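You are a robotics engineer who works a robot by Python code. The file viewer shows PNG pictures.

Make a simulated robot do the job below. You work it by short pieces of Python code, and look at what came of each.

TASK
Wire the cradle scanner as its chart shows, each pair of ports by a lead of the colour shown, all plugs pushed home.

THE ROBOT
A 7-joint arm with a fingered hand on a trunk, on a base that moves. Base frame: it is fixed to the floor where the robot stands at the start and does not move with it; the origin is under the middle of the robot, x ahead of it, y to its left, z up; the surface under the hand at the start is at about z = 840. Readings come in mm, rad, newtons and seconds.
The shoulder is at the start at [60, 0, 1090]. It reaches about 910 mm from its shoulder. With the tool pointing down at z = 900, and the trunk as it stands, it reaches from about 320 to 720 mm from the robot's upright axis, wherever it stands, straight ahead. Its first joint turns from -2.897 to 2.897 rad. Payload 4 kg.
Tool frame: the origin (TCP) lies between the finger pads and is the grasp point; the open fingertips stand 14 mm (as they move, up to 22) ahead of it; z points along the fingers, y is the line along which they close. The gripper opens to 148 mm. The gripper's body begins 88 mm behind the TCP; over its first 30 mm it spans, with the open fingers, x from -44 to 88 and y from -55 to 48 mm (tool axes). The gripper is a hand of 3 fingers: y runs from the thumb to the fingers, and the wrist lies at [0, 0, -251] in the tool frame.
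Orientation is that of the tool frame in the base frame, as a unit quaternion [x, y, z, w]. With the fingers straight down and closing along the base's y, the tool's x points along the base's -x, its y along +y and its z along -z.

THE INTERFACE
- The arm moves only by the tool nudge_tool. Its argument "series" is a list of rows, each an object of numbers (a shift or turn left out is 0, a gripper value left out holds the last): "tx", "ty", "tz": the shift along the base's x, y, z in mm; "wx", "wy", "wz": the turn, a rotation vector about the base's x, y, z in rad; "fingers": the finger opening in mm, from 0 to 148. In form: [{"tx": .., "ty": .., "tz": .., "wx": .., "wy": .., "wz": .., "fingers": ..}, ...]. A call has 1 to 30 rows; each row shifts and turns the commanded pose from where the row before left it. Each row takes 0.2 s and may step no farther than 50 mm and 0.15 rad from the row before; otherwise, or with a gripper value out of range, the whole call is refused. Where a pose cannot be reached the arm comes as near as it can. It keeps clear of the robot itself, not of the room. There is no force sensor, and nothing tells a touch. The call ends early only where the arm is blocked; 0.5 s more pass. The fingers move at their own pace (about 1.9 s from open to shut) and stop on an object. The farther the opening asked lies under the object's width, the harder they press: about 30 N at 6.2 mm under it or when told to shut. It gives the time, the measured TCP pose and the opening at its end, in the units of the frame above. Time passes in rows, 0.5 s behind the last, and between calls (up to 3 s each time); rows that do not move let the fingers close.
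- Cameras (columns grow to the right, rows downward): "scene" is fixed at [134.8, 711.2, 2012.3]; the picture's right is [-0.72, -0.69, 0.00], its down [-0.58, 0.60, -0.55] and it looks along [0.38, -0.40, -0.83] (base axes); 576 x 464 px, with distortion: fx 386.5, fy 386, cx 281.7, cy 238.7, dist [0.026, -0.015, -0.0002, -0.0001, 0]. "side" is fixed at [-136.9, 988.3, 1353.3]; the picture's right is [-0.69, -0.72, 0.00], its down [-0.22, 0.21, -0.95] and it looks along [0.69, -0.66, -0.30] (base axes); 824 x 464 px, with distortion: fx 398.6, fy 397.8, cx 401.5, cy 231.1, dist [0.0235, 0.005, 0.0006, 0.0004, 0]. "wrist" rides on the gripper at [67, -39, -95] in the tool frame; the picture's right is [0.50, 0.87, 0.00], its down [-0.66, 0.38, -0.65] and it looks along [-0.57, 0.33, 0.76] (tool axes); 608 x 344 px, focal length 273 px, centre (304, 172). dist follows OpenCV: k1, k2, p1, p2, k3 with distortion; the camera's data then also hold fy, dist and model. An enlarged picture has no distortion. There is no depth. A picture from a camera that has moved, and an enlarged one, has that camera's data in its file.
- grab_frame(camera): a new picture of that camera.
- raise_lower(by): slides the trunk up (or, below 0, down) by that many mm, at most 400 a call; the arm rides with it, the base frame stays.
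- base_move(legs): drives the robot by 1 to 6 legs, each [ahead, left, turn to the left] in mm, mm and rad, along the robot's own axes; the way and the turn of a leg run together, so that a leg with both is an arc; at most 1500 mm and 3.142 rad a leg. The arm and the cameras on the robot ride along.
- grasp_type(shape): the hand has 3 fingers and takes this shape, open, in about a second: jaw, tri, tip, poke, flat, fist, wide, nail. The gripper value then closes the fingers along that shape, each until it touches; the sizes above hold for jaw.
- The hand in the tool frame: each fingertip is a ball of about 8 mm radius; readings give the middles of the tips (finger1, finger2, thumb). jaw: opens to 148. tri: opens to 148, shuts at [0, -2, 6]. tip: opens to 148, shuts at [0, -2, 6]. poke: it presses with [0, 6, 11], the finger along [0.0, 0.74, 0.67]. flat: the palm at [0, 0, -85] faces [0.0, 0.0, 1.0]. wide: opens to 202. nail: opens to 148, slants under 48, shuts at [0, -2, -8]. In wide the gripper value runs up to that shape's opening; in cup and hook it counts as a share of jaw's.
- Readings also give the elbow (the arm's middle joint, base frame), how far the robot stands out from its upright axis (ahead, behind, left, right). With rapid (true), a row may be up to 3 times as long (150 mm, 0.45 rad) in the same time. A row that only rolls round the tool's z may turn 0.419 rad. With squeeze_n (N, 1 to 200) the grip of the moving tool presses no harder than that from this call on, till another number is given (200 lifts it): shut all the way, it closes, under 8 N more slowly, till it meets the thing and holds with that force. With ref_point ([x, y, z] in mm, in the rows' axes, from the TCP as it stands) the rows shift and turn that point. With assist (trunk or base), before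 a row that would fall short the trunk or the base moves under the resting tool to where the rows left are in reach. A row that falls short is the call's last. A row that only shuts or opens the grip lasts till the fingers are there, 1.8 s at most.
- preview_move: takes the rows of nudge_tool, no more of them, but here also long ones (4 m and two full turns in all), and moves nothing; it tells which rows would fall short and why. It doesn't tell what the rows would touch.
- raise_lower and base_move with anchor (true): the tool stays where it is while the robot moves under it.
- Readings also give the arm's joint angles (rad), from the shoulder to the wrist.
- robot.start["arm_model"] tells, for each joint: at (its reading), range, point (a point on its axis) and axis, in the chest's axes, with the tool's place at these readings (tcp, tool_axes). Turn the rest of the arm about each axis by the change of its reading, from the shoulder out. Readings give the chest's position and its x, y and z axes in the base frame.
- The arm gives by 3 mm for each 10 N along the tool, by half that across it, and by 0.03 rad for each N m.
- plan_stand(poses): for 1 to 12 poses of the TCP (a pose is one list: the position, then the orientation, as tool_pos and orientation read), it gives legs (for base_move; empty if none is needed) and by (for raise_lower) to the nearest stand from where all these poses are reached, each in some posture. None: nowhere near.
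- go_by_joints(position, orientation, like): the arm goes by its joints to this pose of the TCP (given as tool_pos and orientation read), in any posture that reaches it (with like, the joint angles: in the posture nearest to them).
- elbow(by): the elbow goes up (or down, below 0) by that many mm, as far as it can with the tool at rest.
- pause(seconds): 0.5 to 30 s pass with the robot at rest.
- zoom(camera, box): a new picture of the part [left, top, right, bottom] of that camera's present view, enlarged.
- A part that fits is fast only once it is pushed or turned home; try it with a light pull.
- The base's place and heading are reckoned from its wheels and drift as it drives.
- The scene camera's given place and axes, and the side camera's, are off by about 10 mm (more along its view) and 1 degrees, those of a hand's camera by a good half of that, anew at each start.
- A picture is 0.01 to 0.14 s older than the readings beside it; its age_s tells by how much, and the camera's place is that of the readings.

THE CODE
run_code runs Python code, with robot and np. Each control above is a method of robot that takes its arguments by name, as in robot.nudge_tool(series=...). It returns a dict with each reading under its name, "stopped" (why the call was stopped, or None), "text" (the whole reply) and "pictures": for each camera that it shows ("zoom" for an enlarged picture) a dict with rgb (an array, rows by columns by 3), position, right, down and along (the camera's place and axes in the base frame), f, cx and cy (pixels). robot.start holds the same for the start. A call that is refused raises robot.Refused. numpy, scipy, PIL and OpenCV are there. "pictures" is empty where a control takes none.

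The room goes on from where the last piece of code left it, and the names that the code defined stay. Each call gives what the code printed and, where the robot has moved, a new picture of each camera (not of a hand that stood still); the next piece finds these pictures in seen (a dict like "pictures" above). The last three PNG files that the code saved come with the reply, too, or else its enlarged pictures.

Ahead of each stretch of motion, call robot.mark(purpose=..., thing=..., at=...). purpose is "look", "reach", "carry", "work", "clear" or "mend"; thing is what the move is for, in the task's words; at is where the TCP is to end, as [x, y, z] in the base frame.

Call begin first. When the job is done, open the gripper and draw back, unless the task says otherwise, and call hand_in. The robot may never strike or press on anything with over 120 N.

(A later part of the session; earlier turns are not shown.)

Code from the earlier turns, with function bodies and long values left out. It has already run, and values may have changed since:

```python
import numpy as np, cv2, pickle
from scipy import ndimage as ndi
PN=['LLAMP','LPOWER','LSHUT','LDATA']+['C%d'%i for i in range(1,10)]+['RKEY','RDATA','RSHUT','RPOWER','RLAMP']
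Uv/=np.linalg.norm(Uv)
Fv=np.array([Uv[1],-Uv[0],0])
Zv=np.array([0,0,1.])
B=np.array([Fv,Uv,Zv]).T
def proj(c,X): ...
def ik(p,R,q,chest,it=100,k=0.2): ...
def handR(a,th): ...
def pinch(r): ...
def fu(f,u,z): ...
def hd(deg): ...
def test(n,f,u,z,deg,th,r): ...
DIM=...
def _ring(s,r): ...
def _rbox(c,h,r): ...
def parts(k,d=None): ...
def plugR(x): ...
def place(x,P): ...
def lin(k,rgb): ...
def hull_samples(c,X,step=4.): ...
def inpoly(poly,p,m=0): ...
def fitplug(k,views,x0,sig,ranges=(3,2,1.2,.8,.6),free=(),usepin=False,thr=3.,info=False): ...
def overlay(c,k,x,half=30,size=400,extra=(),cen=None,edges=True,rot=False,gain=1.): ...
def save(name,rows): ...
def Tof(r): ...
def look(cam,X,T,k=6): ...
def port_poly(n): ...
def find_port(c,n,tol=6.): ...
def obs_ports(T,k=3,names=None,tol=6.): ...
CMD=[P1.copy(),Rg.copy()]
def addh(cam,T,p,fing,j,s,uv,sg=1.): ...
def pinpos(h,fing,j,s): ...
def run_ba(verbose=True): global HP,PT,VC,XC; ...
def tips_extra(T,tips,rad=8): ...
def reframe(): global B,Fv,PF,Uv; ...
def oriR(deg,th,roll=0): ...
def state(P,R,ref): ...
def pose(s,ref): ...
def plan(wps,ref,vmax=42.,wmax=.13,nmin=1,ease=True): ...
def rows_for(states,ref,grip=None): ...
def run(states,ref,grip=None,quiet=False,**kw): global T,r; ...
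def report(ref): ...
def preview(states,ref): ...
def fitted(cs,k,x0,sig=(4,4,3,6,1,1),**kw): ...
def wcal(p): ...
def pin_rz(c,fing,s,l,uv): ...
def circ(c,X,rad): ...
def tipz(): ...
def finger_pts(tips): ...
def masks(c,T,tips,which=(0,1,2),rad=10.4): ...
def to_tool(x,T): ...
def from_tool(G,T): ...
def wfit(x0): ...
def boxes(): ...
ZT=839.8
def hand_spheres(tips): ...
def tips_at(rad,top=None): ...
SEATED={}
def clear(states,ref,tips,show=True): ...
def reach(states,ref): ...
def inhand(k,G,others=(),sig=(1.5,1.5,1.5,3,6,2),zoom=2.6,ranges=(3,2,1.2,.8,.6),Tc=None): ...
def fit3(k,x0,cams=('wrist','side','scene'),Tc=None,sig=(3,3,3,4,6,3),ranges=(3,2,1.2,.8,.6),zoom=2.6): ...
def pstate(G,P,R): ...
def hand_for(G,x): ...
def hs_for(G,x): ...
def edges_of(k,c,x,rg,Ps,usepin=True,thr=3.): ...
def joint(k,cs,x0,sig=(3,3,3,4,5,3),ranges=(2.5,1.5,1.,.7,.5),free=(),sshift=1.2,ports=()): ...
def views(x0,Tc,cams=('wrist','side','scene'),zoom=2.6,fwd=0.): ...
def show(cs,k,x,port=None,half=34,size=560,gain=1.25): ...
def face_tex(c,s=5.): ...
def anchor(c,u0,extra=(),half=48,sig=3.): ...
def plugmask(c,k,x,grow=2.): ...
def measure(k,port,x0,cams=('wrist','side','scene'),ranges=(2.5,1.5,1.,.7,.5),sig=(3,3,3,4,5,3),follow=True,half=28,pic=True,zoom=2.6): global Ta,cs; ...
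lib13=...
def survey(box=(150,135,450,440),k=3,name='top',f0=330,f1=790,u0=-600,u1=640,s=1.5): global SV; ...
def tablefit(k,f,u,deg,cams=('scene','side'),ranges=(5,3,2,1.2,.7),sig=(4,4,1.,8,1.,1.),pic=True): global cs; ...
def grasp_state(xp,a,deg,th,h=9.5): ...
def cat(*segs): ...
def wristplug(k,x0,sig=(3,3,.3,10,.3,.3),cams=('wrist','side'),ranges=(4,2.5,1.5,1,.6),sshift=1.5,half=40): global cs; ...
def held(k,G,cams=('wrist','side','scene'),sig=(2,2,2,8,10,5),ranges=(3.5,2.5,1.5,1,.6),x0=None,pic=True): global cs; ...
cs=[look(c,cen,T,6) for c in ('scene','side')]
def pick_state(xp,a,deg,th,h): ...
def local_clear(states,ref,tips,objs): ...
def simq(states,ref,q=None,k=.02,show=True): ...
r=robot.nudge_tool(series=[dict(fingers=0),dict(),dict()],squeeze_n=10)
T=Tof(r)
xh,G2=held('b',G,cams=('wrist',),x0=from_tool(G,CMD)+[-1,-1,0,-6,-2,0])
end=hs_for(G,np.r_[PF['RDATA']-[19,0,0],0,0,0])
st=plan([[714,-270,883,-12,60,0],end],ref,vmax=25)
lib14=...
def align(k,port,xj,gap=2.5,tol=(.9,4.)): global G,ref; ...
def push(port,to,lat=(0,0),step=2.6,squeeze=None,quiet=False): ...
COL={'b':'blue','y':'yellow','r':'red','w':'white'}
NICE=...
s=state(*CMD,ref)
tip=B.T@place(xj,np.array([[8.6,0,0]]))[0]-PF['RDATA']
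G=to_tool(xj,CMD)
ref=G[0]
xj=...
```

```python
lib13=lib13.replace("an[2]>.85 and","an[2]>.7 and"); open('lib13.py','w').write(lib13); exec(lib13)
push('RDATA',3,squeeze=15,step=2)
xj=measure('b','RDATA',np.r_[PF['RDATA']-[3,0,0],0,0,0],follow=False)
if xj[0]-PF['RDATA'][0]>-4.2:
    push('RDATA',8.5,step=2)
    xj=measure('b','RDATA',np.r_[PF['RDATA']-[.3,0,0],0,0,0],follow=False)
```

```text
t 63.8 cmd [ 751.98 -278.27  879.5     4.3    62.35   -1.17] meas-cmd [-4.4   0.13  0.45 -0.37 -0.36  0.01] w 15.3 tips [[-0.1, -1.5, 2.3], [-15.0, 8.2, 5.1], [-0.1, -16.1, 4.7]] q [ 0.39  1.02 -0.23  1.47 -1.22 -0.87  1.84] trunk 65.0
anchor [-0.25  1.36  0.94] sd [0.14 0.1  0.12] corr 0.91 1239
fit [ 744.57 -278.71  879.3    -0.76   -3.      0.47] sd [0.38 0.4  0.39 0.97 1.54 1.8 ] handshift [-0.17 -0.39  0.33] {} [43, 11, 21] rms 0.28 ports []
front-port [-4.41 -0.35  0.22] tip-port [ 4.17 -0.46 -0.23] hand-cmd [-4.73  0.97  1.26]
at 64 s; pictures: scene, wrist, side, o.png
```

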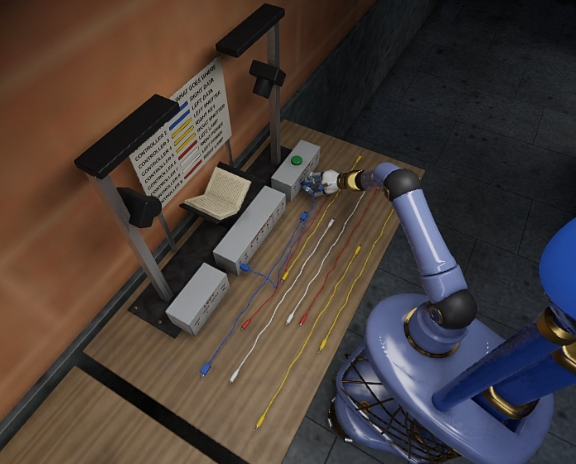

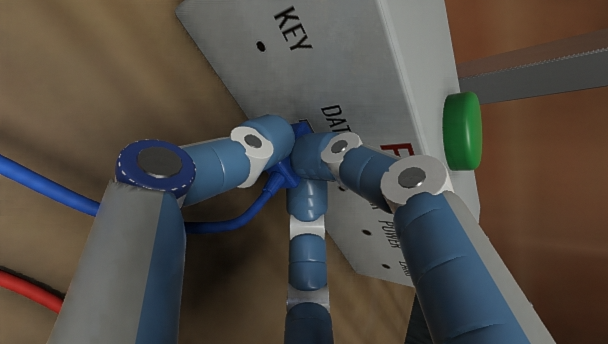

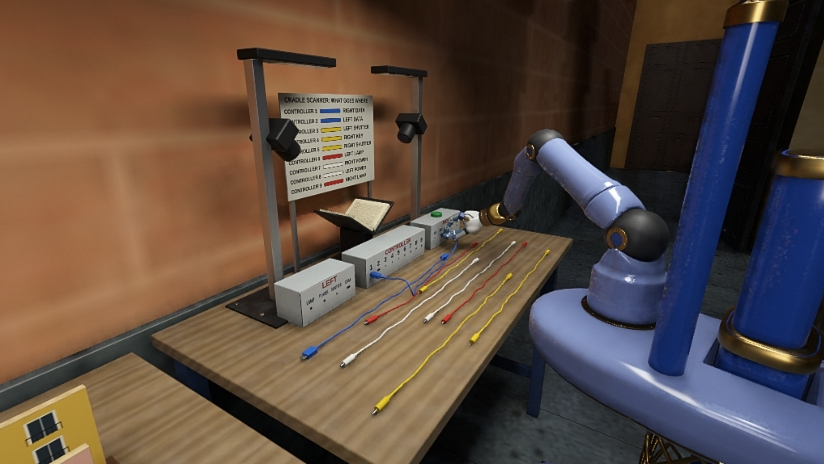

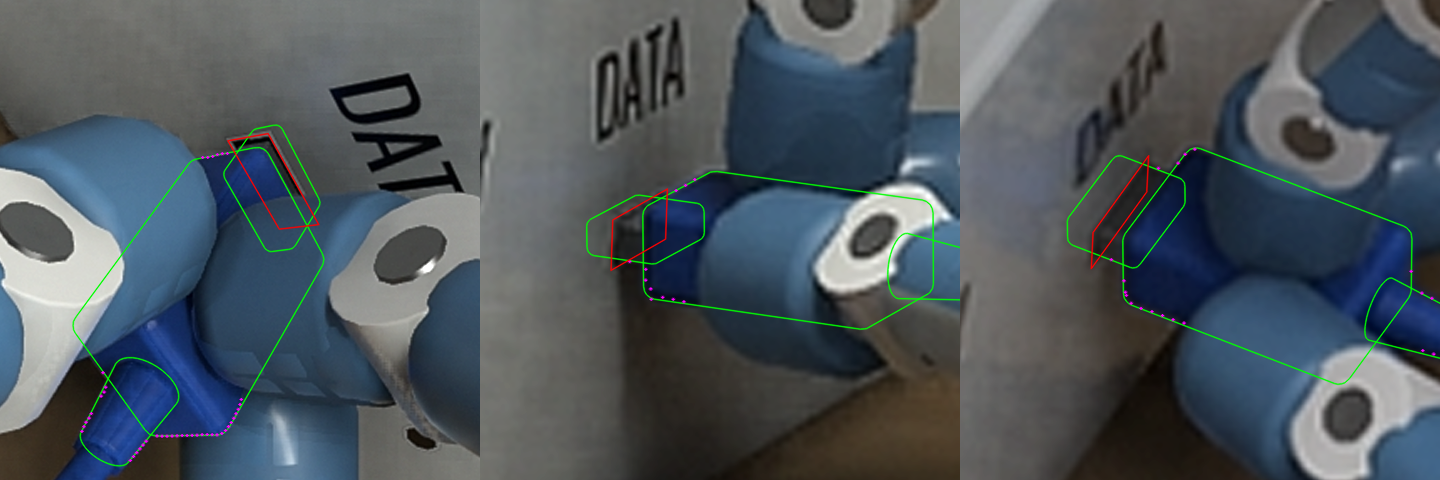

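```python
s=state(*CMD,ref)
run([s+[1.5,.1,-.3,0,1,0],s+[3,.2,-.6,0,2,0],s+[4,.2,-.6,0,2,0]],ref)
xj=measure('b','RDATA',np.r_[PF['RDATA']-[2,0,0],0,0,0],follow=False)
```

```text
t 64.9 cmd [ 755.98 -278.07  878.9     4.3    64.35   -1.17] meas-cmd [-3.18 -0.16  1.45 -0.21 -0.08  0.01] w 16.7 tips [[-0.1, -1.5, 2.3], [-14.1, 7.1, 4.6], [-0.1, -16.1, 4.7]] q [ 0.41  1.04 -0.21  1.46 -1.18 -0.9   1.8 ] trunk 65.0
anchor [-1.49  1.08  1.36] sd [0.14 0.1  0.12] corr 0.85 1321
fit [ 748.28 -278.38  879.27   -0.03   -1.16    0.63] sd [0.38 0.4  0.38 0.93 1.53 1.81] handshift [-0.17 -0.38  0.32] {} [44, 11, 21] rms 0.29 ports []
front-port [-0.7  -0.02  0.19] tip-port [ 7.9  -0.02  0.01] hand-cmd [-4.83  0.7   1.68]
at 65 s; pictures: scene, wrist, side, o.png
```

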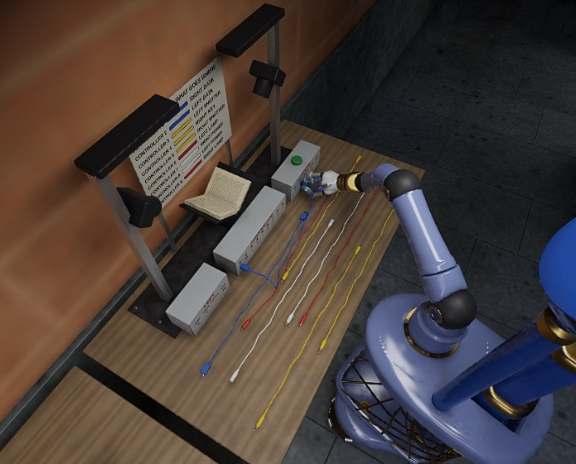

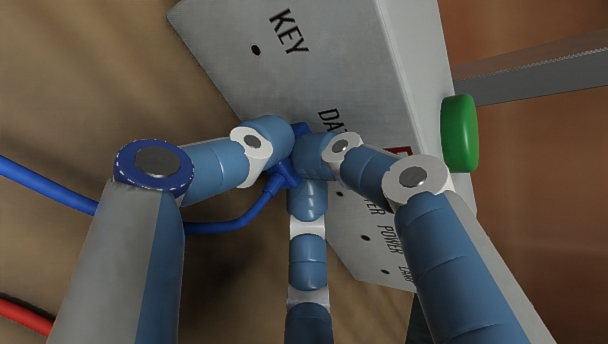

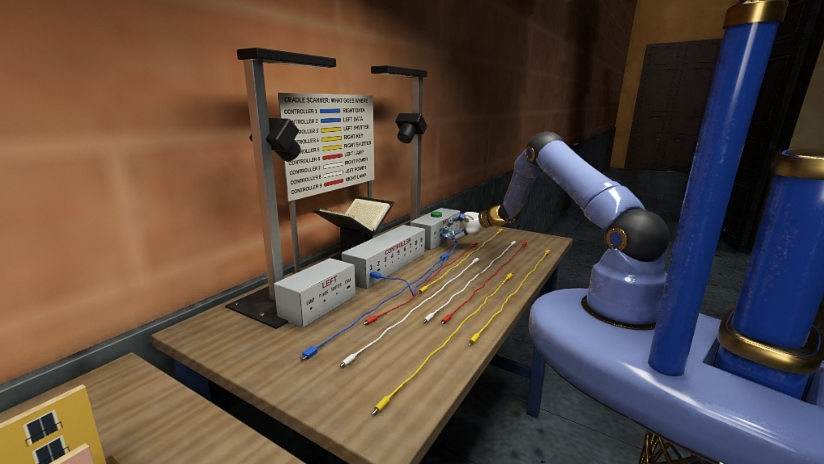

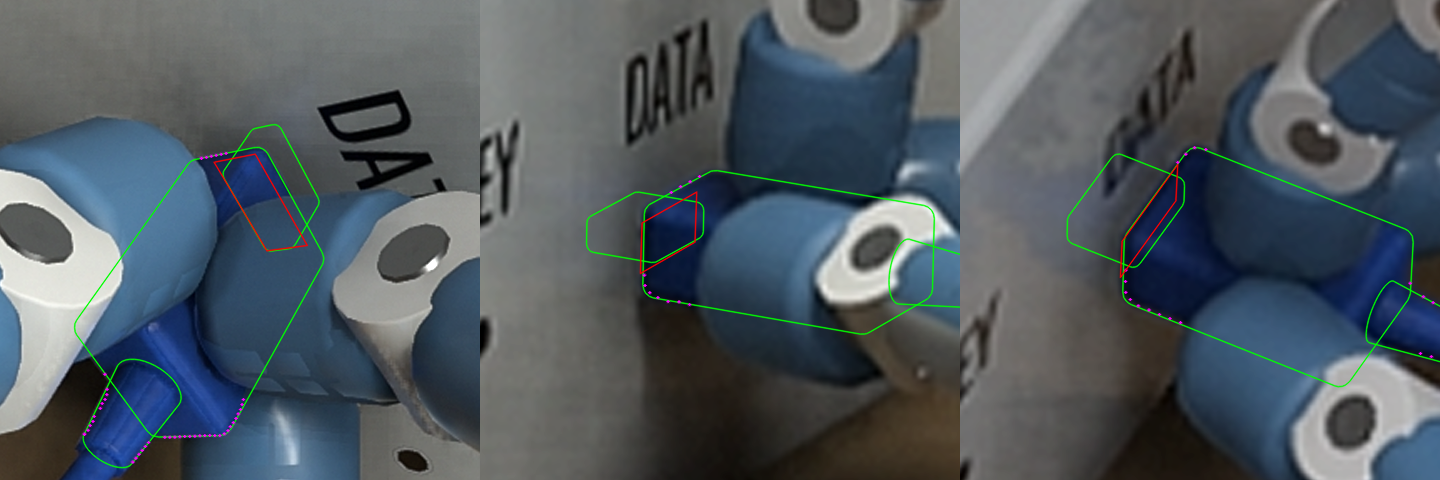

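```python
s=state(*CMD,ref)
run([s+[1.5,0,0,0,0,0],s+[3,0,0,0,0,0],s+[3,0,0,0,0,0],s+[-.5,0,0,0,0,0],s+[-4,0,0,0,0,0],s+[-7,0,0,0,0,0]],ref)
xj=measure('b','RDATA',np.r_[PF['RDATA']-[.1,0,0],0,0,0],follow=False)
survey(box=(170,150,400,400),k=4,f0=480,f1=790,u0=-420,u1=540,s=1.9)
c=look('side',fu(630,130,850),T,6); c2=look('scene',fu(630,130,850),T,6)
save('o2',[[overlay(cc,'b',None,half=75,size=460,cen=fu(650,130,850),gain=1.3) for cc in (c,c2)]])
```

```text
t 66.6 cmd [ 748.98 -278.07  878.9     4.3    64.35   -1.17] meas-cmd [ 1.89 -0.68  0.96 -0.16  0.17  0.01] w 14.6 tips [[-0.4, 0.0, 2.7], [-13.8, 7.6, 5.1], [-0.1, -16.1, 4.7]] q [ 0.41  1.03 -0.21  1.47 -1.18 -0.91  1.78] trunk 65.0
anchor [-0.61  1.87  0.4 ] sd [0.14 0.1  0.11] corr 0.89 1255
fit [ 748.8  -278.37  879.15   -1.07   -0.31    0.06] sd [0.38 0.38 0.36 0.88 1.41 1.62] handshift [-0.11 -0.36  0.31] {} [39, 12, 24] rms 0.25 ports []
front-port [-0.19 -0.    0.07] tip-port [ 8.41 -0.17  0.03] hand-cmd [1.13 1.51 0.7 ]
at 67 s; pictures: scene, wrist, side, o.png, top.png, o2.png
```

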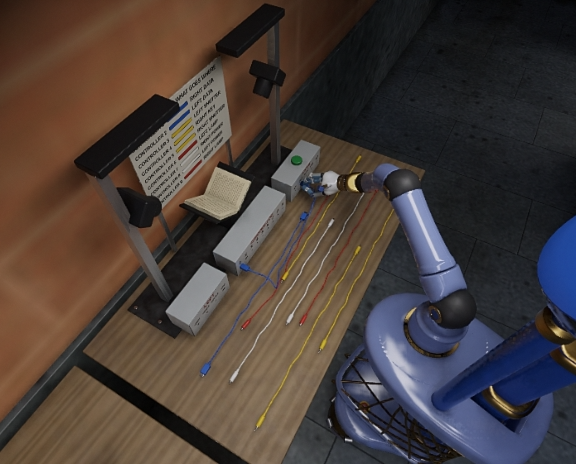

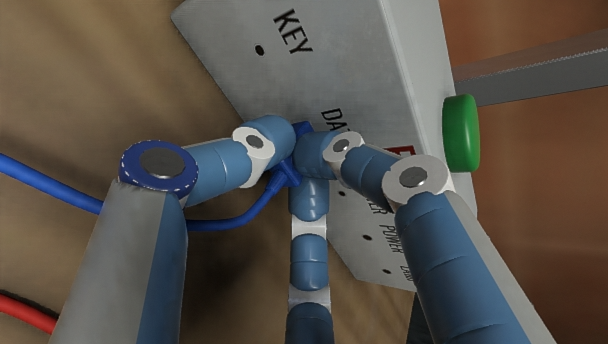

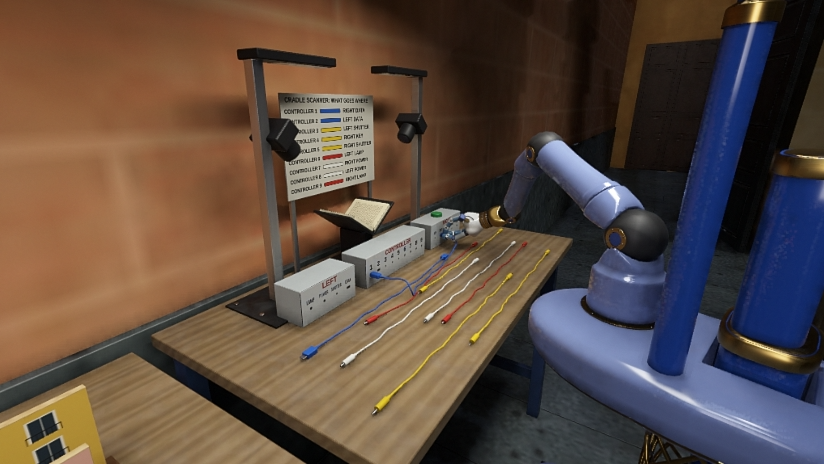

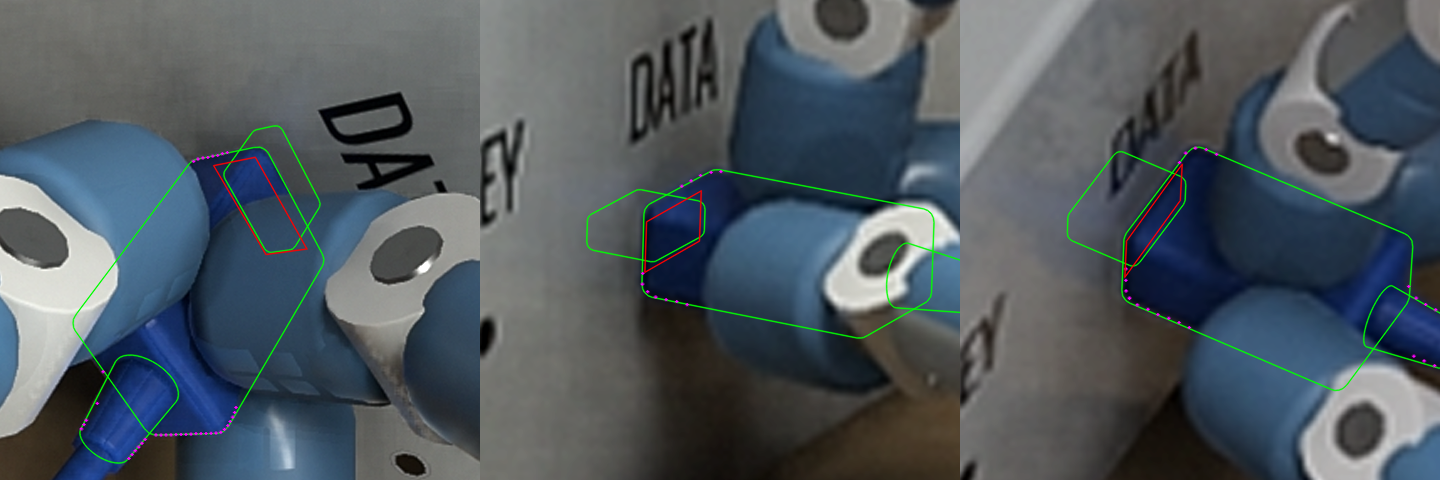

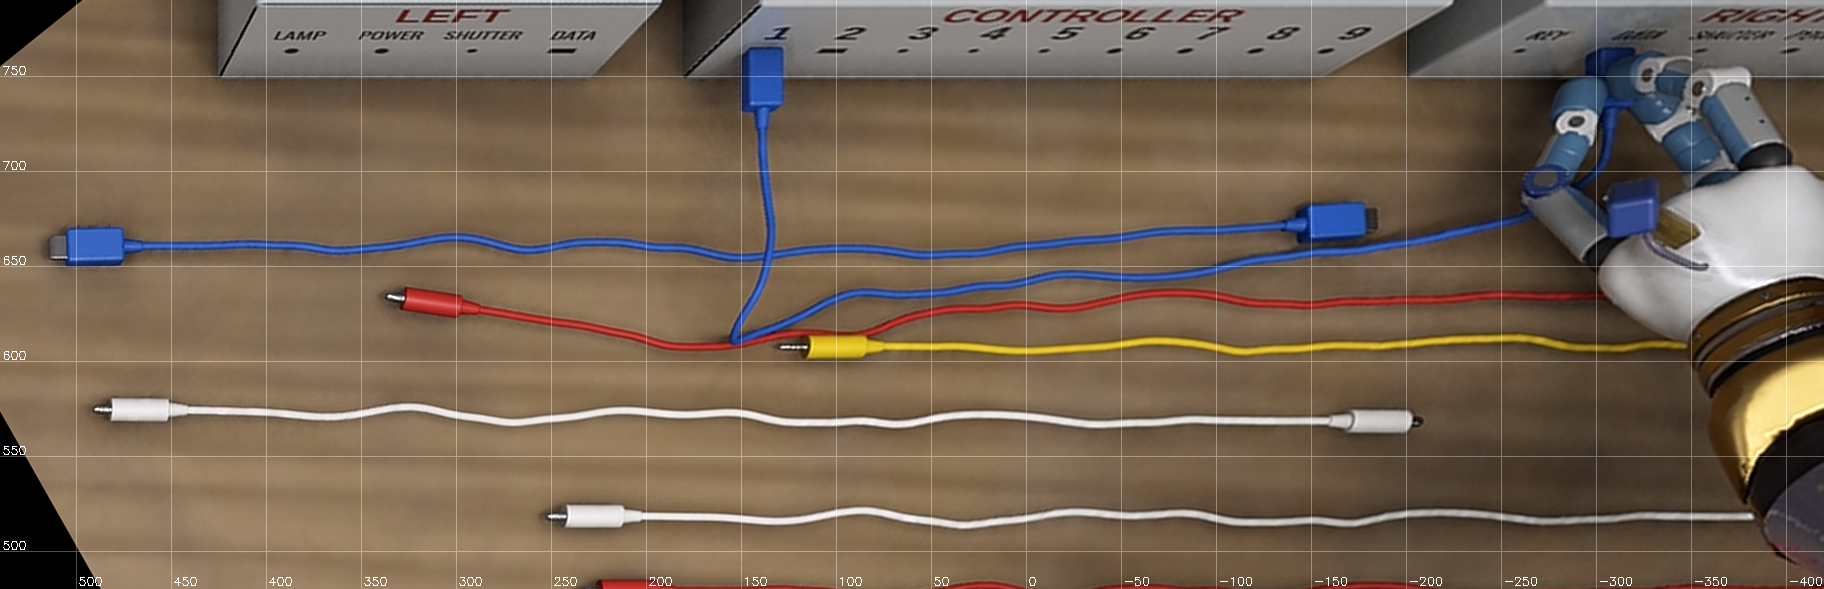

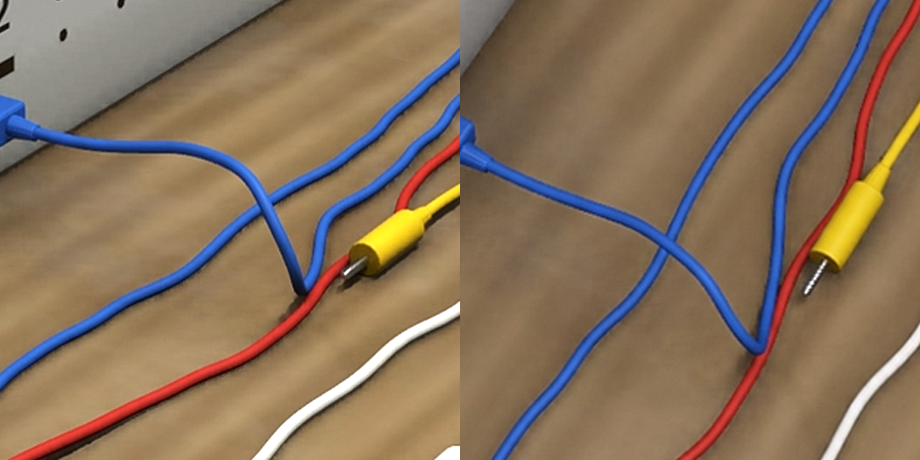

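```python
SEATED['RDATA']='b'
xp=tablefit('b',671.3,-175,-89.5,pic=False)
robot.mark(purpose='clear',thing='blue plug in RIGHT DATA',at=list(CMD[0]-Fv*20+Zv*20))
r=robot.nudge_tool(series=[dict(fingers=27)],squeeze_n=10); T=Tof(r)
ref=pinch(22.5); s=state(*CMD,ref)
gs=grasp_state(xp,23,-89.5,50,12.7); print(s,gs)
st=plan([s+[-9,0,10,0,0,0],s+[-30,12,38,-14,0,0],[672,-190,912,-62,62],gs+[0,0,16,0,0,0]],ref); clear(st+[gs+[14,0,-4,0,0,0]],ref,tips_at(22.5)); simq(st[::2],ref,k=0); print(len(st))
robot.mark(purpose='reach',thing='second blue lead, right plug',at=list(pose(gs,ref)[0]))
run(st,ref,grip=lambda i,n:27 if i<4 else 30.2)
xp2,Th=wristplug('b',xp,sig=(.3,.3,.2,1,.5,.5),cams=('wrist','side'),sshift=2.5,ranges=(3,2,1.2,.6),half=55)
```

```text
fit [ 673.34 -174.48  844.96  -86.12   -0.56    0.1 ] sd [0.21 0.32 0.32 0.51 0.64 0.88] handshift [0. 0. 0.] {} [78, 41] rms 0.23 ports []
[ 724.09 -278.82  879.27    4.3    64.35   -1.17] [ 671.78 -151.53  852.5   -89.5    50.      0.  ]
clearance {'box2': (10.3, 'tip0', 0), 'RDATA': (3.1, 'tip2', 0), 'box1': (6.6, 'cam', 16), 'table': (0.7, 'tip1', 16)}
[[  4.3   64.35   0.42   1.    -0.22   1.5   -1.19  -0.92   1.78   0.  ]
 [ -7.19  64.35   0.36   0.83  -0.19   1.76  -0.91  -0.8    1.61   0.  ]
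 [-22.01  64.18   0.19   0.76  -0.23   1.93  -0.39  -0.72   1.38   0.  ]
 [-36.8   63.67  -0.07   0.75  -0.34   2.     0.16  -0.66   1.21   0.  ]
 [-51.59  62.84  -0.38   0.81  -0.51   1.96   0.78  -0.53   1.01   0.  ]
 [-66.32  61.3   -0.61   0.94  -0.69   1.81   1.68  -0.43   0.46   0.  ]
 [-80.03  55.81  -0.47   0.95  -0.47   1.58   2.15  -0.71   0.08   0.  ]
 [-88.46  50.67  -0.39   0.99  -0.36   1.43   2.33  -0.85  -0.02   0.  ]]
16
t 71.4 cmd [ 671.78 -151.53  868.5   -89.5    50.      0.  ] meas-cmd [ 0.08  2.12 -0.18  0.13  0.11 -0.13] w 32.3 tips [[20.0, 10.2, 6.0], [-19.9, 12.1, 5.4], [-0.5, -23.0, 6.1]] q [-0.38  1.   -0.35  1.41  2.35 -0.88 -0.02] trunk 65.0
fit [ 673.14 -174.6   844.97  -86.53   -0.4     0.11] sd [0.21 0.27 0.16 0.29 0.38 0.48] handshift [0.92 1.46 0.01] {} [110, 29] rms 0.28 ports []
hand-cmd [ 0.97  2.54 -0.07] tips in plug frame [[-4.3, 1.4, 49.3], [-27.2, -19.2, 23.8], [-25.1, 20.8, 22.6]]
at 71 s; pictures: scene, wrist, side, o.png
```

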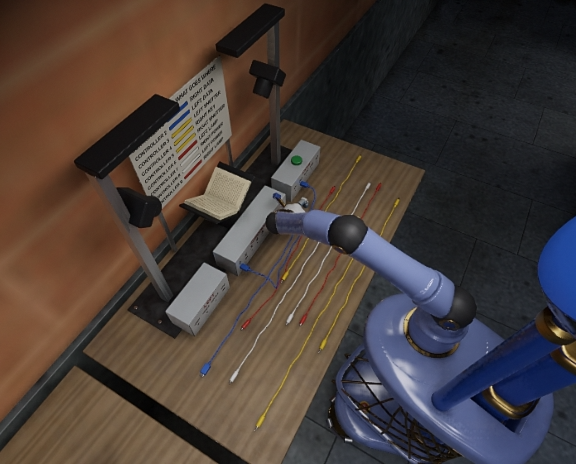

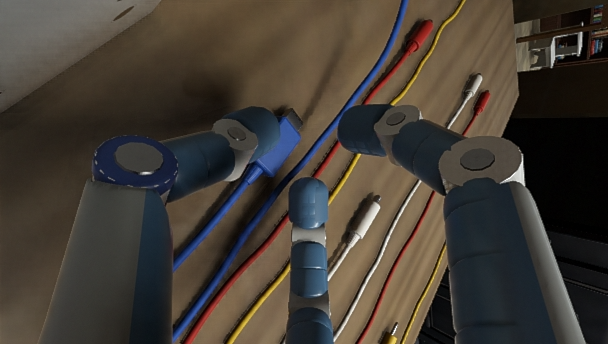

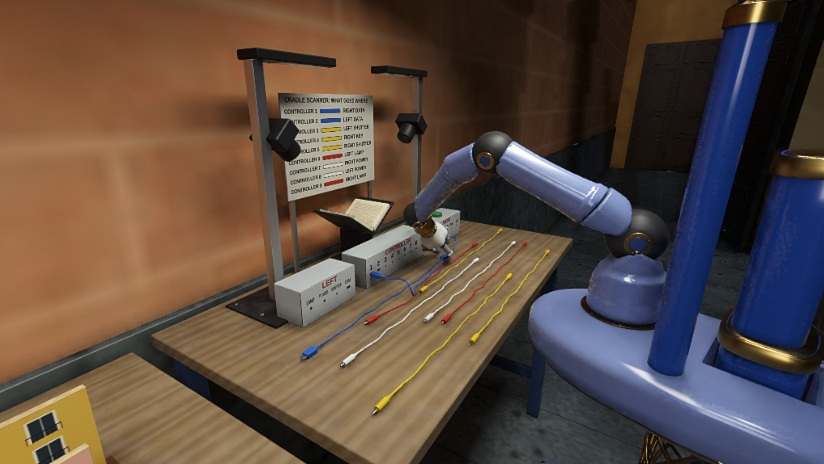

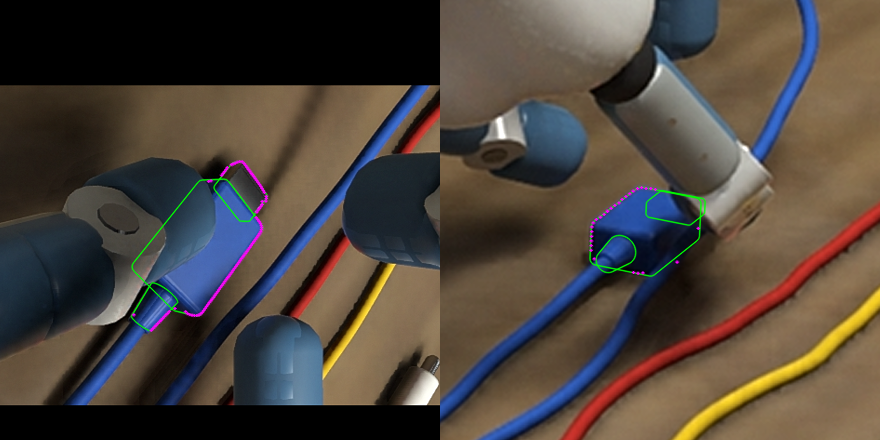

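```python
def cable_at(k,views_,u,f0,f1,z1=880):
    ff,zz=np.meshgrid(np.arange(f0,f1,.4),np.arange(ZT+1,z1,.4)); X=ff[...,None]*Fv+u*Uv+zz[...,None]*Zv; m=1
    for c in views_:
        uv=(proj(c,X)-.5).astype(np.float32); m=m*cv2.remap(isplug(k,c['rgb'].astype(float)).astype(np.float32),uv[...,0],uv[...,1],cv2.INTER_LINEAR)
    lab,n=ndi.label(m>.5); return [(round(float(ff[lab==i].mean()),1),round(float(zz[lab==i].mean()-ZT),1),int((lab==i).sum())) for i in range(1,n+1) if (lab==i).sum()>10]
for u in (-135,-150,-165,-180,-200): print(u,cable_at('b',[cs[0],SV],u,635,672,865))
```

```text
-135 [(670.4, 6.1, 151), (653.7, 9.1, 95), (662.8, 21.3, 173)]
-150 [(658.7, 1.8, 27), (665.4, 11.4, 181), (655.3, 10.8, 86), (662.2, 21.0, 165)]
-165 [(659.1, 2.1, 13), (667.5, 14.6, 83), (655.3, 13.2, 100), (662.0, 21.2, 44)]
-180 [(657.0, 15.8, 110)]
-200 [(659.5, 18.9, 49)]
at 71 s; pictures: none, as the robot has not moved
```

```python
off=np.r_[B.T@(Th[0]-CMD[0]),0,0,0]
ref=np.array(tips_at(23)[1]); s=state(*CMD,ref)
a0=np.array([656.5,-154.5,ZT+16.8,-80,52,0])-off*.8
st=plan([a0],ref,vmax=8,nmin=3)+[a0+[d,0,0,0,0,0] for d in (4,9,14,17.5)]
clear(st,ref,tips_at(23)); run(st,ref)
xg,Th=wristplug('b',xp2+[17,2,0,5,0,0],sig=(6,4,.2,10,.5,.5),cams=('wrist','side'),sshift=1.2,ranges=(6,4,3,2,1.2,.6),half=55)
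```

```text
clearance {'table': (8.9, 'tip1', 7), 'box1': (9.0, 'fing2', 7)}
t 73.6 cmd [ 673.22 -156.53  856.66  -80.     52.      0.  ] meas-cmd [-0.13  0.33  1.21  0.35 -0.   -0.08] w 31.3 tips [[20.0, 10.2, 6.0], [-20.2, 12.2, 6.3], [-0.5, -23.0, 6.1]] q [-0.42  1.02 -0.41  1.46  2.24 -0.72  0.  ] trunk 65.0
fit [ 690.85 -173.57  844.98  -80.34   -0.56    0.07] sd [0.36 0.61 0.18 0.36 0.39 0.47] handshift [ 0.8   0.64 -0.64] {} [95, 37] rms 0.27 ports []
hand-cmd [ 0.75  0.87 -0.05] tips in plug frame [[-0.1, 7.8, 38.4], [-20.2, -14.4, 11.4], [-21.1, 25.9, 11.0]]
at 74 s; pictures: scene, wrist, side, o.png
```

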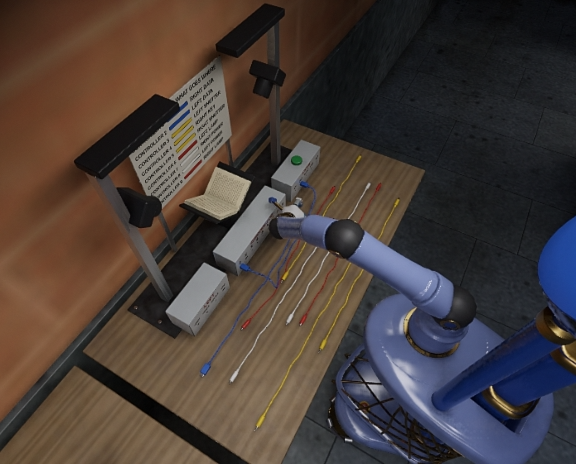

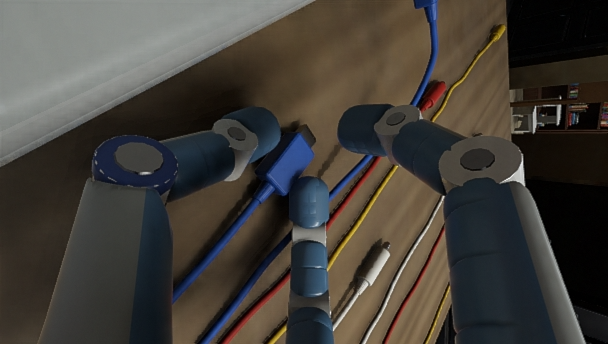

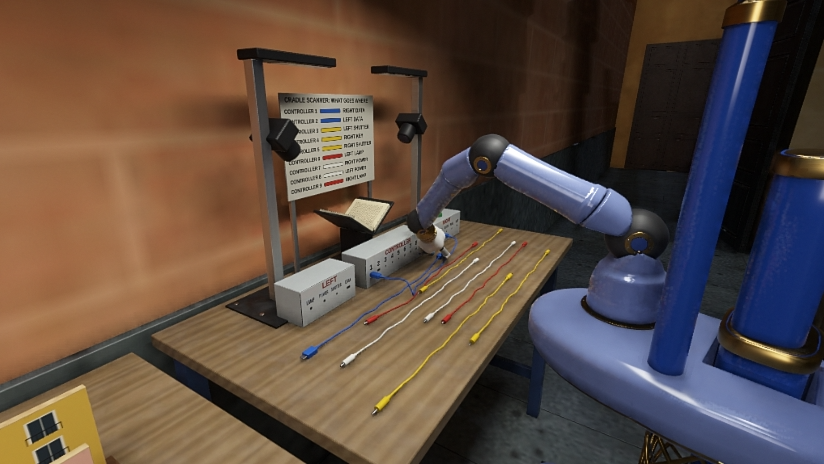

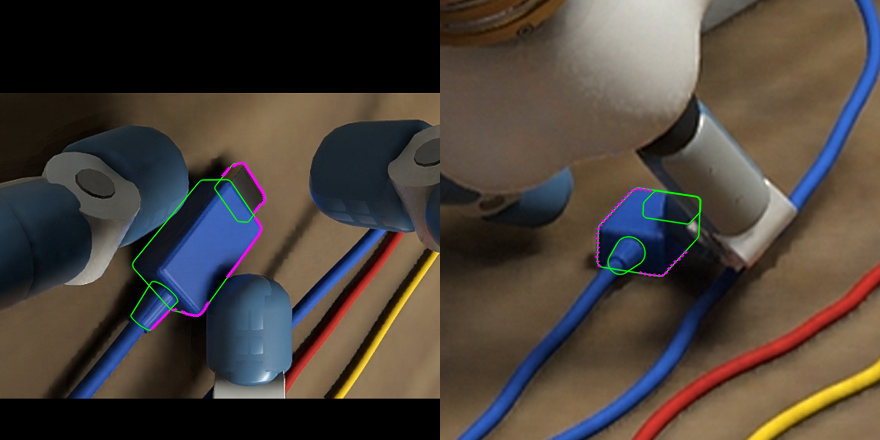

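```python
lib15=r'''
OPEN={'b':28.,'y':21.,'r':21.,'w':21.}
def descend(k,xg,Th,th,a=23.5,deg=None,h=7.6,rise=8,w=None,via=None):
    global ref
    w=w or OPEN[k]; ref=pinch(8+w/2); off=np.r_[B.T@(Th[0]-CMD[0]),0,0,0]
    gs=grasp_state(xg,a,xg[3] if deg is None else deg,th,h)-off*.8
    st=plan((via or [])+[gs+[0,0,rise,0,0,0],gs],ref,vmax=10,nmin=4); clear(st,ref,tips_at(8+w/2))
    run(st,ref,grip=w)
    return wristplug(k,xg,sig=(1,1,.2,3,.5,.5 if k=='b' else .01),cams=('wrist',),sshift=2,ranges=(3,2,1.2,.6),half=40)
def shut(n=10):
    global r,T
    r=robot.nudge_tool(series=[dict(fingers=0),dict(),dict()],squeeze_n=n); T=Tof(r); print('shut: w',r['width'],r['fingertips'])
'''
open('lib15.py','w').write(lib15); exec(lib15)
xg2,Th=descend('b',xg,Th,55,rise=7.5)
```

```text
clearance {'box1': (0.8, 'cam', 3), 'table': (-0.4, 'tip1', 3)}
t 75.1 cmd [ 686.31 -151.1   847.44  -80.34   55.      0.  ] meas-cmd [ 0.47 -1.63  0.82  0.15 -0.3  -0.03] w 29.4 tips [[19.0, 10.9, 5.8], [-19.4, 11.7, 5.9], [-0.2, -21.2, 5.2]] q [-0.46  1.06 -0.44  1.48  2.21 -0.72  0.08] trunk 65.0
fit [ 690.75 -173.54  844.97  -77.29   -0.82    0.03] sd [0.9  0.9  0.2  0.43 0.45 0.47] handshift [ 0.39 -0.11  0.3 ] {} [92] rms 0.25 ports []
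hand-cmd [ 0.64 -0.96  0.71] tips in plug frame [[-3.5, 0.1, 30.1], [-23.0, -18.8, 3.0], [-21.5, 19.3, 3.5]]
at 75 s; pictures: scene, wrist, side, o.png
```

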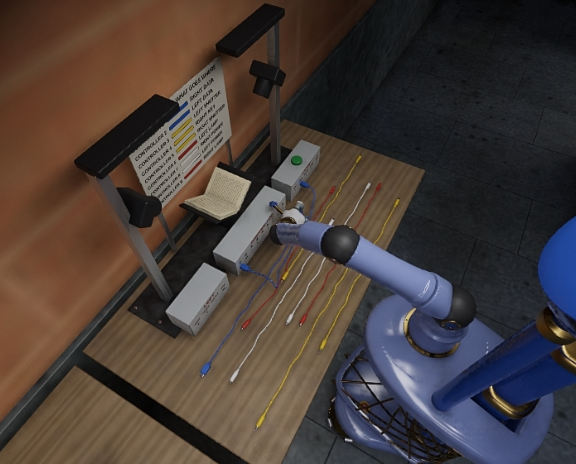

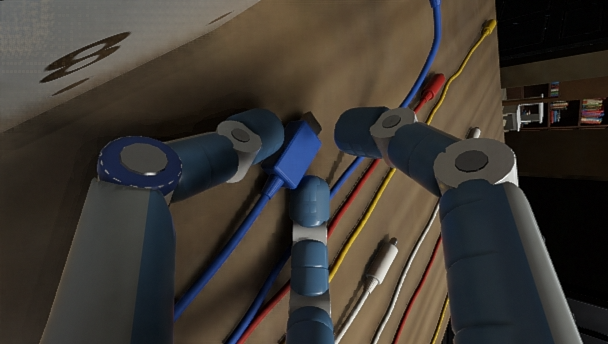

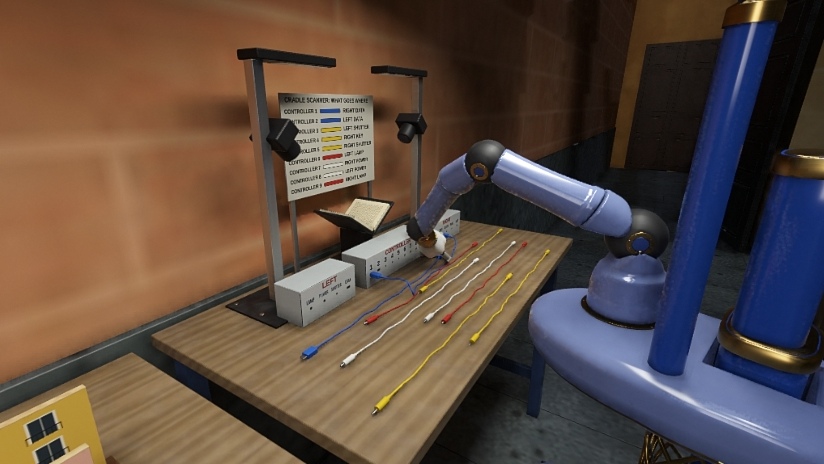

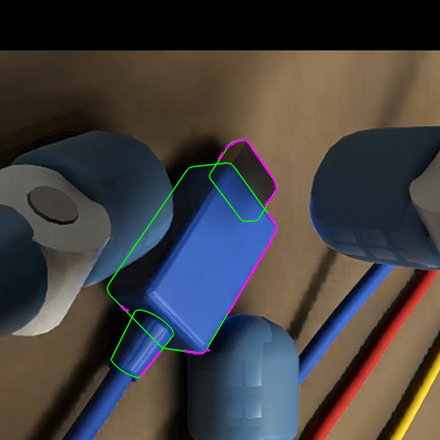

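```python
s=state(*CMD,ref); a_=np.r_[B.T@hd(xg2[3]),0,0,0]
Th0=Th; rows,poses=rows_for([s-1.2*a_+[0,0,0,6,0,0]],ref); rows+=[dict(fingers=0),dict(),dict()]
r=robot.nudge_tool(series=rows,squeeze_n=10); T=Tof(r); dT=Th[0]-CMD[0]; CMD[:]=list(poses[-1]); report(ref)
G=to_tool(xg2*[1,1,1,1,0,0],(CMD[0]+dT,CMD[1])); s=state(*CMD,ref)
robot.mark(purpose='carry',thing='second blue lead, plug to CONTROLLER 2',at=list(fu(724,118.5,893)))
st=plan([s+[-1,0,9,0,0,0],s+[-6,8,40,10,4,0]],ref,vmax=16,nmin=4); clear(st,ref,r['fingertips'])
run(st,ref)
xh,G2=held('b',G,cams=('wrist',),x0=from_tool(G,CMD)+[0,0,0,1,-4,0])
```

```text
t 76.6 cmd [ 686.05 -149.93  847.44  -74.34   55.      0.  ] meas-cmd [ 0.47  0.29  1.51 -0.04  0.17 -0.11] w 13.2 tips [[5.7, 3.2, 6.1], [-16.1, 10.2, 6.7], [-0.5, -19.8, 6.5]] q [-0.52  1.04 -0.5   1.58  2.1  -0.59  0.15] trunk 65.0
clearance {'box1': (6.3, 'cam', 0), 'table': (3.3, 'tip2', 0)}
t 78.3 cmd [ 680.05 -141.93  887.44  -64.34   59.      0.  ] meas-cmd [ 1.27  0.64  0.75 -0.   -0.05 -0.45] w 10.3 tips [[0.1, -0.3, 4.1], [-12.6, 10.9, 6.8], [0.9, -16.8, 6.4]] q [-0.71  0.99 -0.73  1.79  1.85 -0.39  0.37] trunk 65.0
fit [ 690.   -163.82  883.5   -63.27   -3.52   -3.55] sd [0.21 0.7  0.64 0.87 0.87 1.49] handshift [-0.  0.  0.] {} [63] rms 0.33 ports []
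change [ 1.94 -0.15 -2.37  3.03 -3.52 -3.76] tips in plug frame [[-20.9, 1.1, 13.5], [-21.3, -14.6, 6.6], [-22.1, 16.2, 6.6]]
at 78 s; pictures: scene, wrist, side, o.png
```

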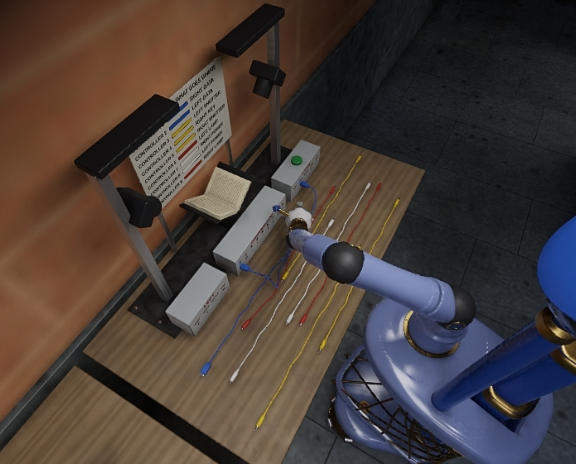

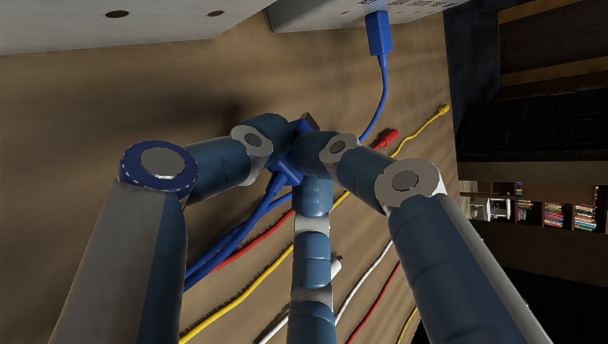

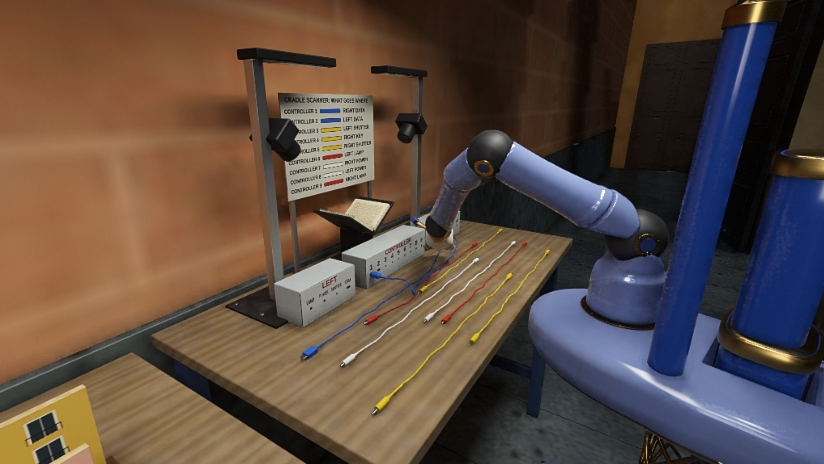

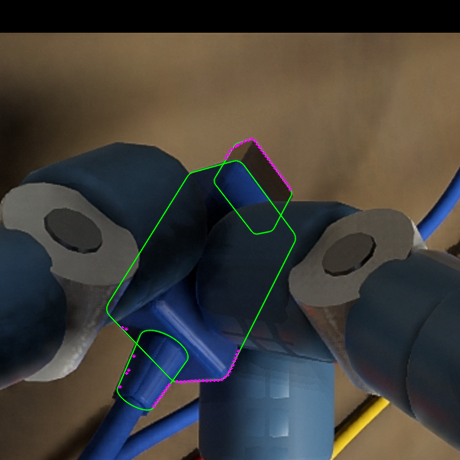

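```python
G=G2; ref=G[0]
end=hs_for(G,np.r_[PF['C2']-[20,0,0],0,0,0]); print(state(*CMD,ref),end)
st=plan([[688,-110,925,-48,65],[684,-10,940,-24,66],[700,90,905,-4,64,end[5]*.8],end-[8,0,-3,0,0,0],end],ref); clear(st,ref,r['fingertips']); simq(st[::2],ref,k=0)
run(st,ref,squeeze_n=6)
xj=measure('b','C2',from_tool(G,CMD),sig=(3,3,3,6,6,4),ranges=(3,2,1.5,1,.7,.5),half=34)
```

```text
[ 689.44 -164.11  883.14  -64.34   59.      0.  ] [729.17 118.54 879.08  -1.1   62.4    3.17]
clearance {'C1': (8.1, 'tip2', 12)}
[[-62.65  59.91  -0.77   1.01  -0.79   1.83   1.76  -0.33   0.47   0.  ]
 [-52.07  64.31  -0.93   0.97  -0.9    2.02   1.06  -0.34   1.12   0.  ]
 [-38.47  65.62  -0.88   0.78  -0.75   2.2    0.66  -0.59   1.28   0.  ]
 [-24.79  66.    -0.86   0.67  -0.66   2.32   0.38  -0.75   1.34   0.  ]
 [-11.23  65.18  -0.8    0.66  -0.57   2.36   0.12  -0.87   1.42   0.  ]
 [ -1.9   62.96  -0.76   0.75  -0.49   2.27  -0.02  -0.89   1.47   0.  ]
 [ -1.1   62.4   -0.74   0.8   -0.47   2.19  -0.03  -0.85   1.49   0.  ]]
t 81.3 cmd [729.17 118.54 879.08  -1.1   62.4    3.17] meas-cmd [-0.94  0.01  0.23 -0.31 -0.16 -0.12] w 9.5 tips [[-1.4, 0.3, 4.4], [-12.6, 10.9, 6.8], [0.9, -16.8, 6.4]] q [-0.73  0.79 -0.44  2.18 -0.01 -0.84  1.46] trunk 65.0
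anchor [-0.37  1.49 -0.27] sd [0.26 0.15 0.19] corr 0.99 2197
fit [728.39 120.02 878.13  -0.31  -2.36  -2.23] sd [0.24 0.22 0.27 0.43 0.53 1.13] handshift [-0.19 -0.22  0.1 ] {} [69, 29, 50] rms 0.28 ports ['C2']
front-port [-20.78   1.47  -0.95] tip-port [-12.19   1.43  -1.31] hand-cmd [-0.55  1.27 -0.17]
at 81 s; pictures: scene, wrist, side, o.png
```

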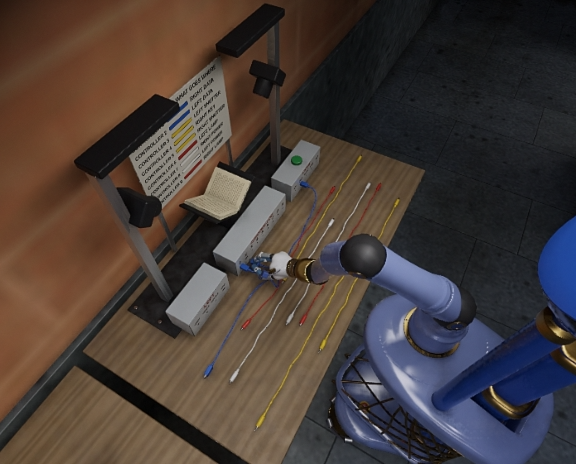

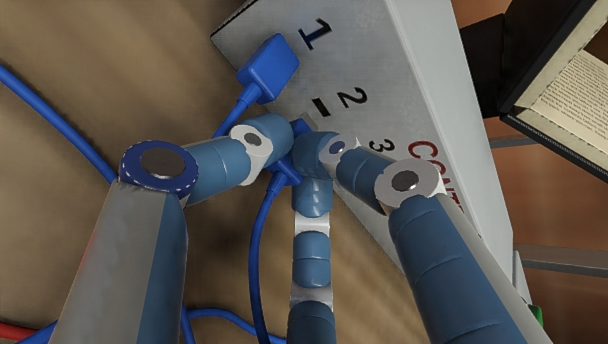

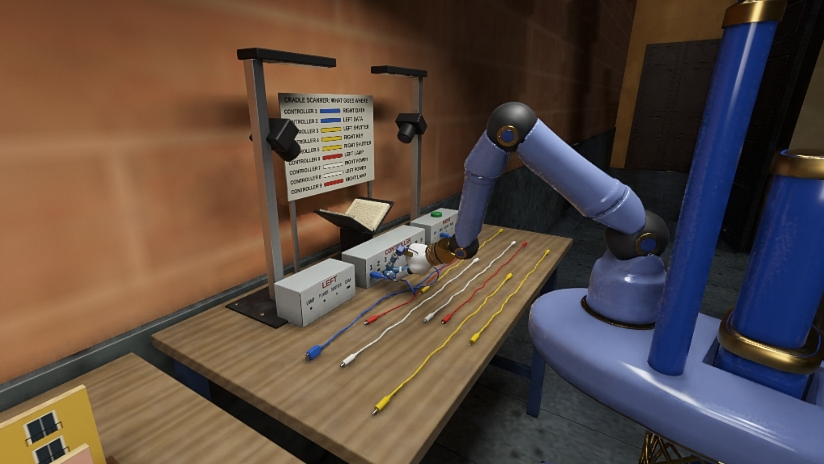

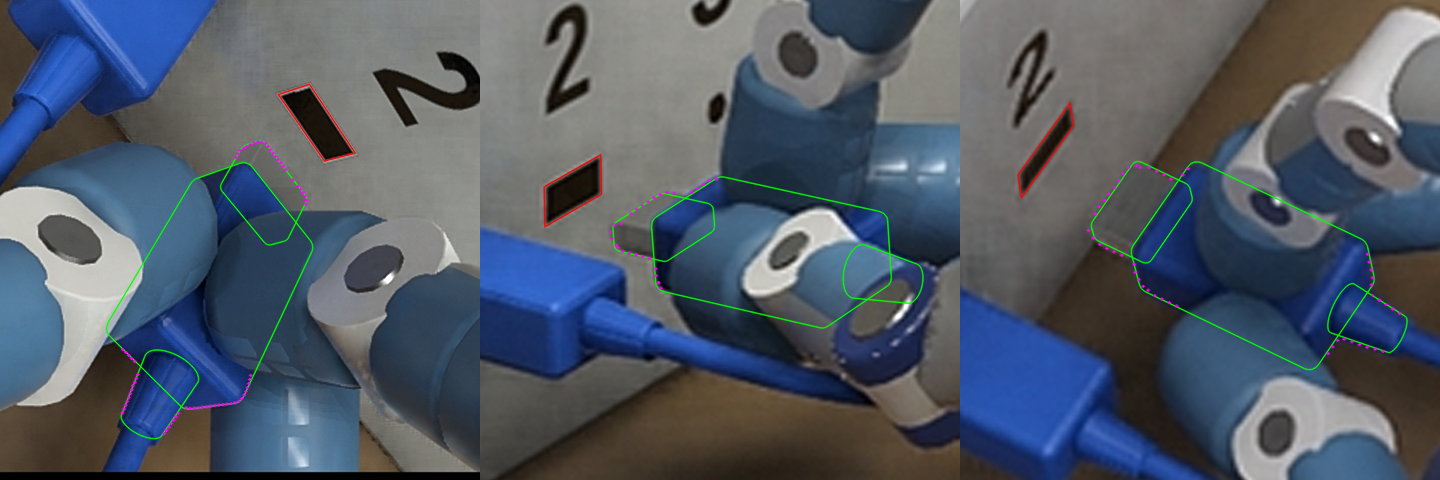

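```python
lib16=r'''
def start_in(k,port,xj,to,gap=2.6):
    """square up, correct till centred, and push the pin part of the way in"""
    global G,ref
    xj,tip=align(k,port,xj,gap)
    for i in range(2):
        if np.abs(tip[1:]).max()<.85: break
        if np.abs(tip[1:]).max()>3: print('too far off'); return xj,False
        s=state(*CMD,ref); run([s+[0,-tip[1]*.8,-tip[2]*.8,0,0,0]],ref,quiet=True)
        xj=measure(k,port,from_tool(G,CMD),sig=(1.5,1.5,1.5,2,2,2 if k=='b' else .01),ranges=(1.5,1.,.7,.5))
        tip=B.T@place(xj,np.array([[DIM[k]['Lp'],0,0]]))[0]-PF[port]; G=to_tool(xj,CMD); ref=G[0]
    if np.abs(tip[1:]).max()>=.85 or np.abs(xj[3:5]).max()>3.5: print('not aligned'); return xj,False
    push(port,to,lat=-tip[1:]*.7)
    return xj,True
def depth(k,port,guess):
    x_=measure(k,port,np.r_[PF[port]-[guess,0,0],0,0,0],follow=False,sig=(3,1,1,3,3,2 if k=='b' else .01))
    return x_
'''
open('lib16.py','w').write(lib16); exec(lib16)
xj,ok=start_in('b','C2',xj,-2.5)
if ok: xj=depth('b','C2',6.2)
```

```text
anchor [ 1.08  1.75 -0.54] sd [0.45 0.27 0.32] corr 0.99 1358
fit [739.59 118.74 878.77   0.71   0.61  -0.55] sd [0.23 0.24 0.27 0.4  0.52 1.03] handshift [-0.19 -0.32  0.1 ] {} [73, 28, 49] rms 0.27 ports []
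front-port [-9.58  0.2  -0.31] tip-port [-0.99  0.3  -0.22] hand-cmd [ 0.9   1.43 -0.44]
t 83.5 cmd [746.67 118.53 878.92  -0.66  64.74   5.42] meas-cmd [-1.16  0.16  0.73 -0.01 -0.18 -0.4 ] w 9.8 tips [[-0.4, -1.6, 3.2], [-12.6, 10.9, 6.8], [0.9, -16.8, 6.4]] q [-0.7   0.82 -0.44  2.14 -0.04 -0.89  1.5 ] trunk 65.0
anchor [-0.5   1.7   0.68] sd [0.46 0.28 0.34] corr 0.99 1248
fit [743.17 118.37 879.17   1.64  -1.11  -0.36] sd [0.35 0.34 0.4  0.76 1.38 1.39] handshift [-0.15 -0.35  0.22] {} [48, 9, 33] rms 0.26 ports []
front-port [-6.   -0.17  0.08] tip-port [ 2.6   0.07 -0.08] hand-cmd [-1.76  1.35  0.9 ]
at 84 s; pictures: scene, wrist, side, o.png
```

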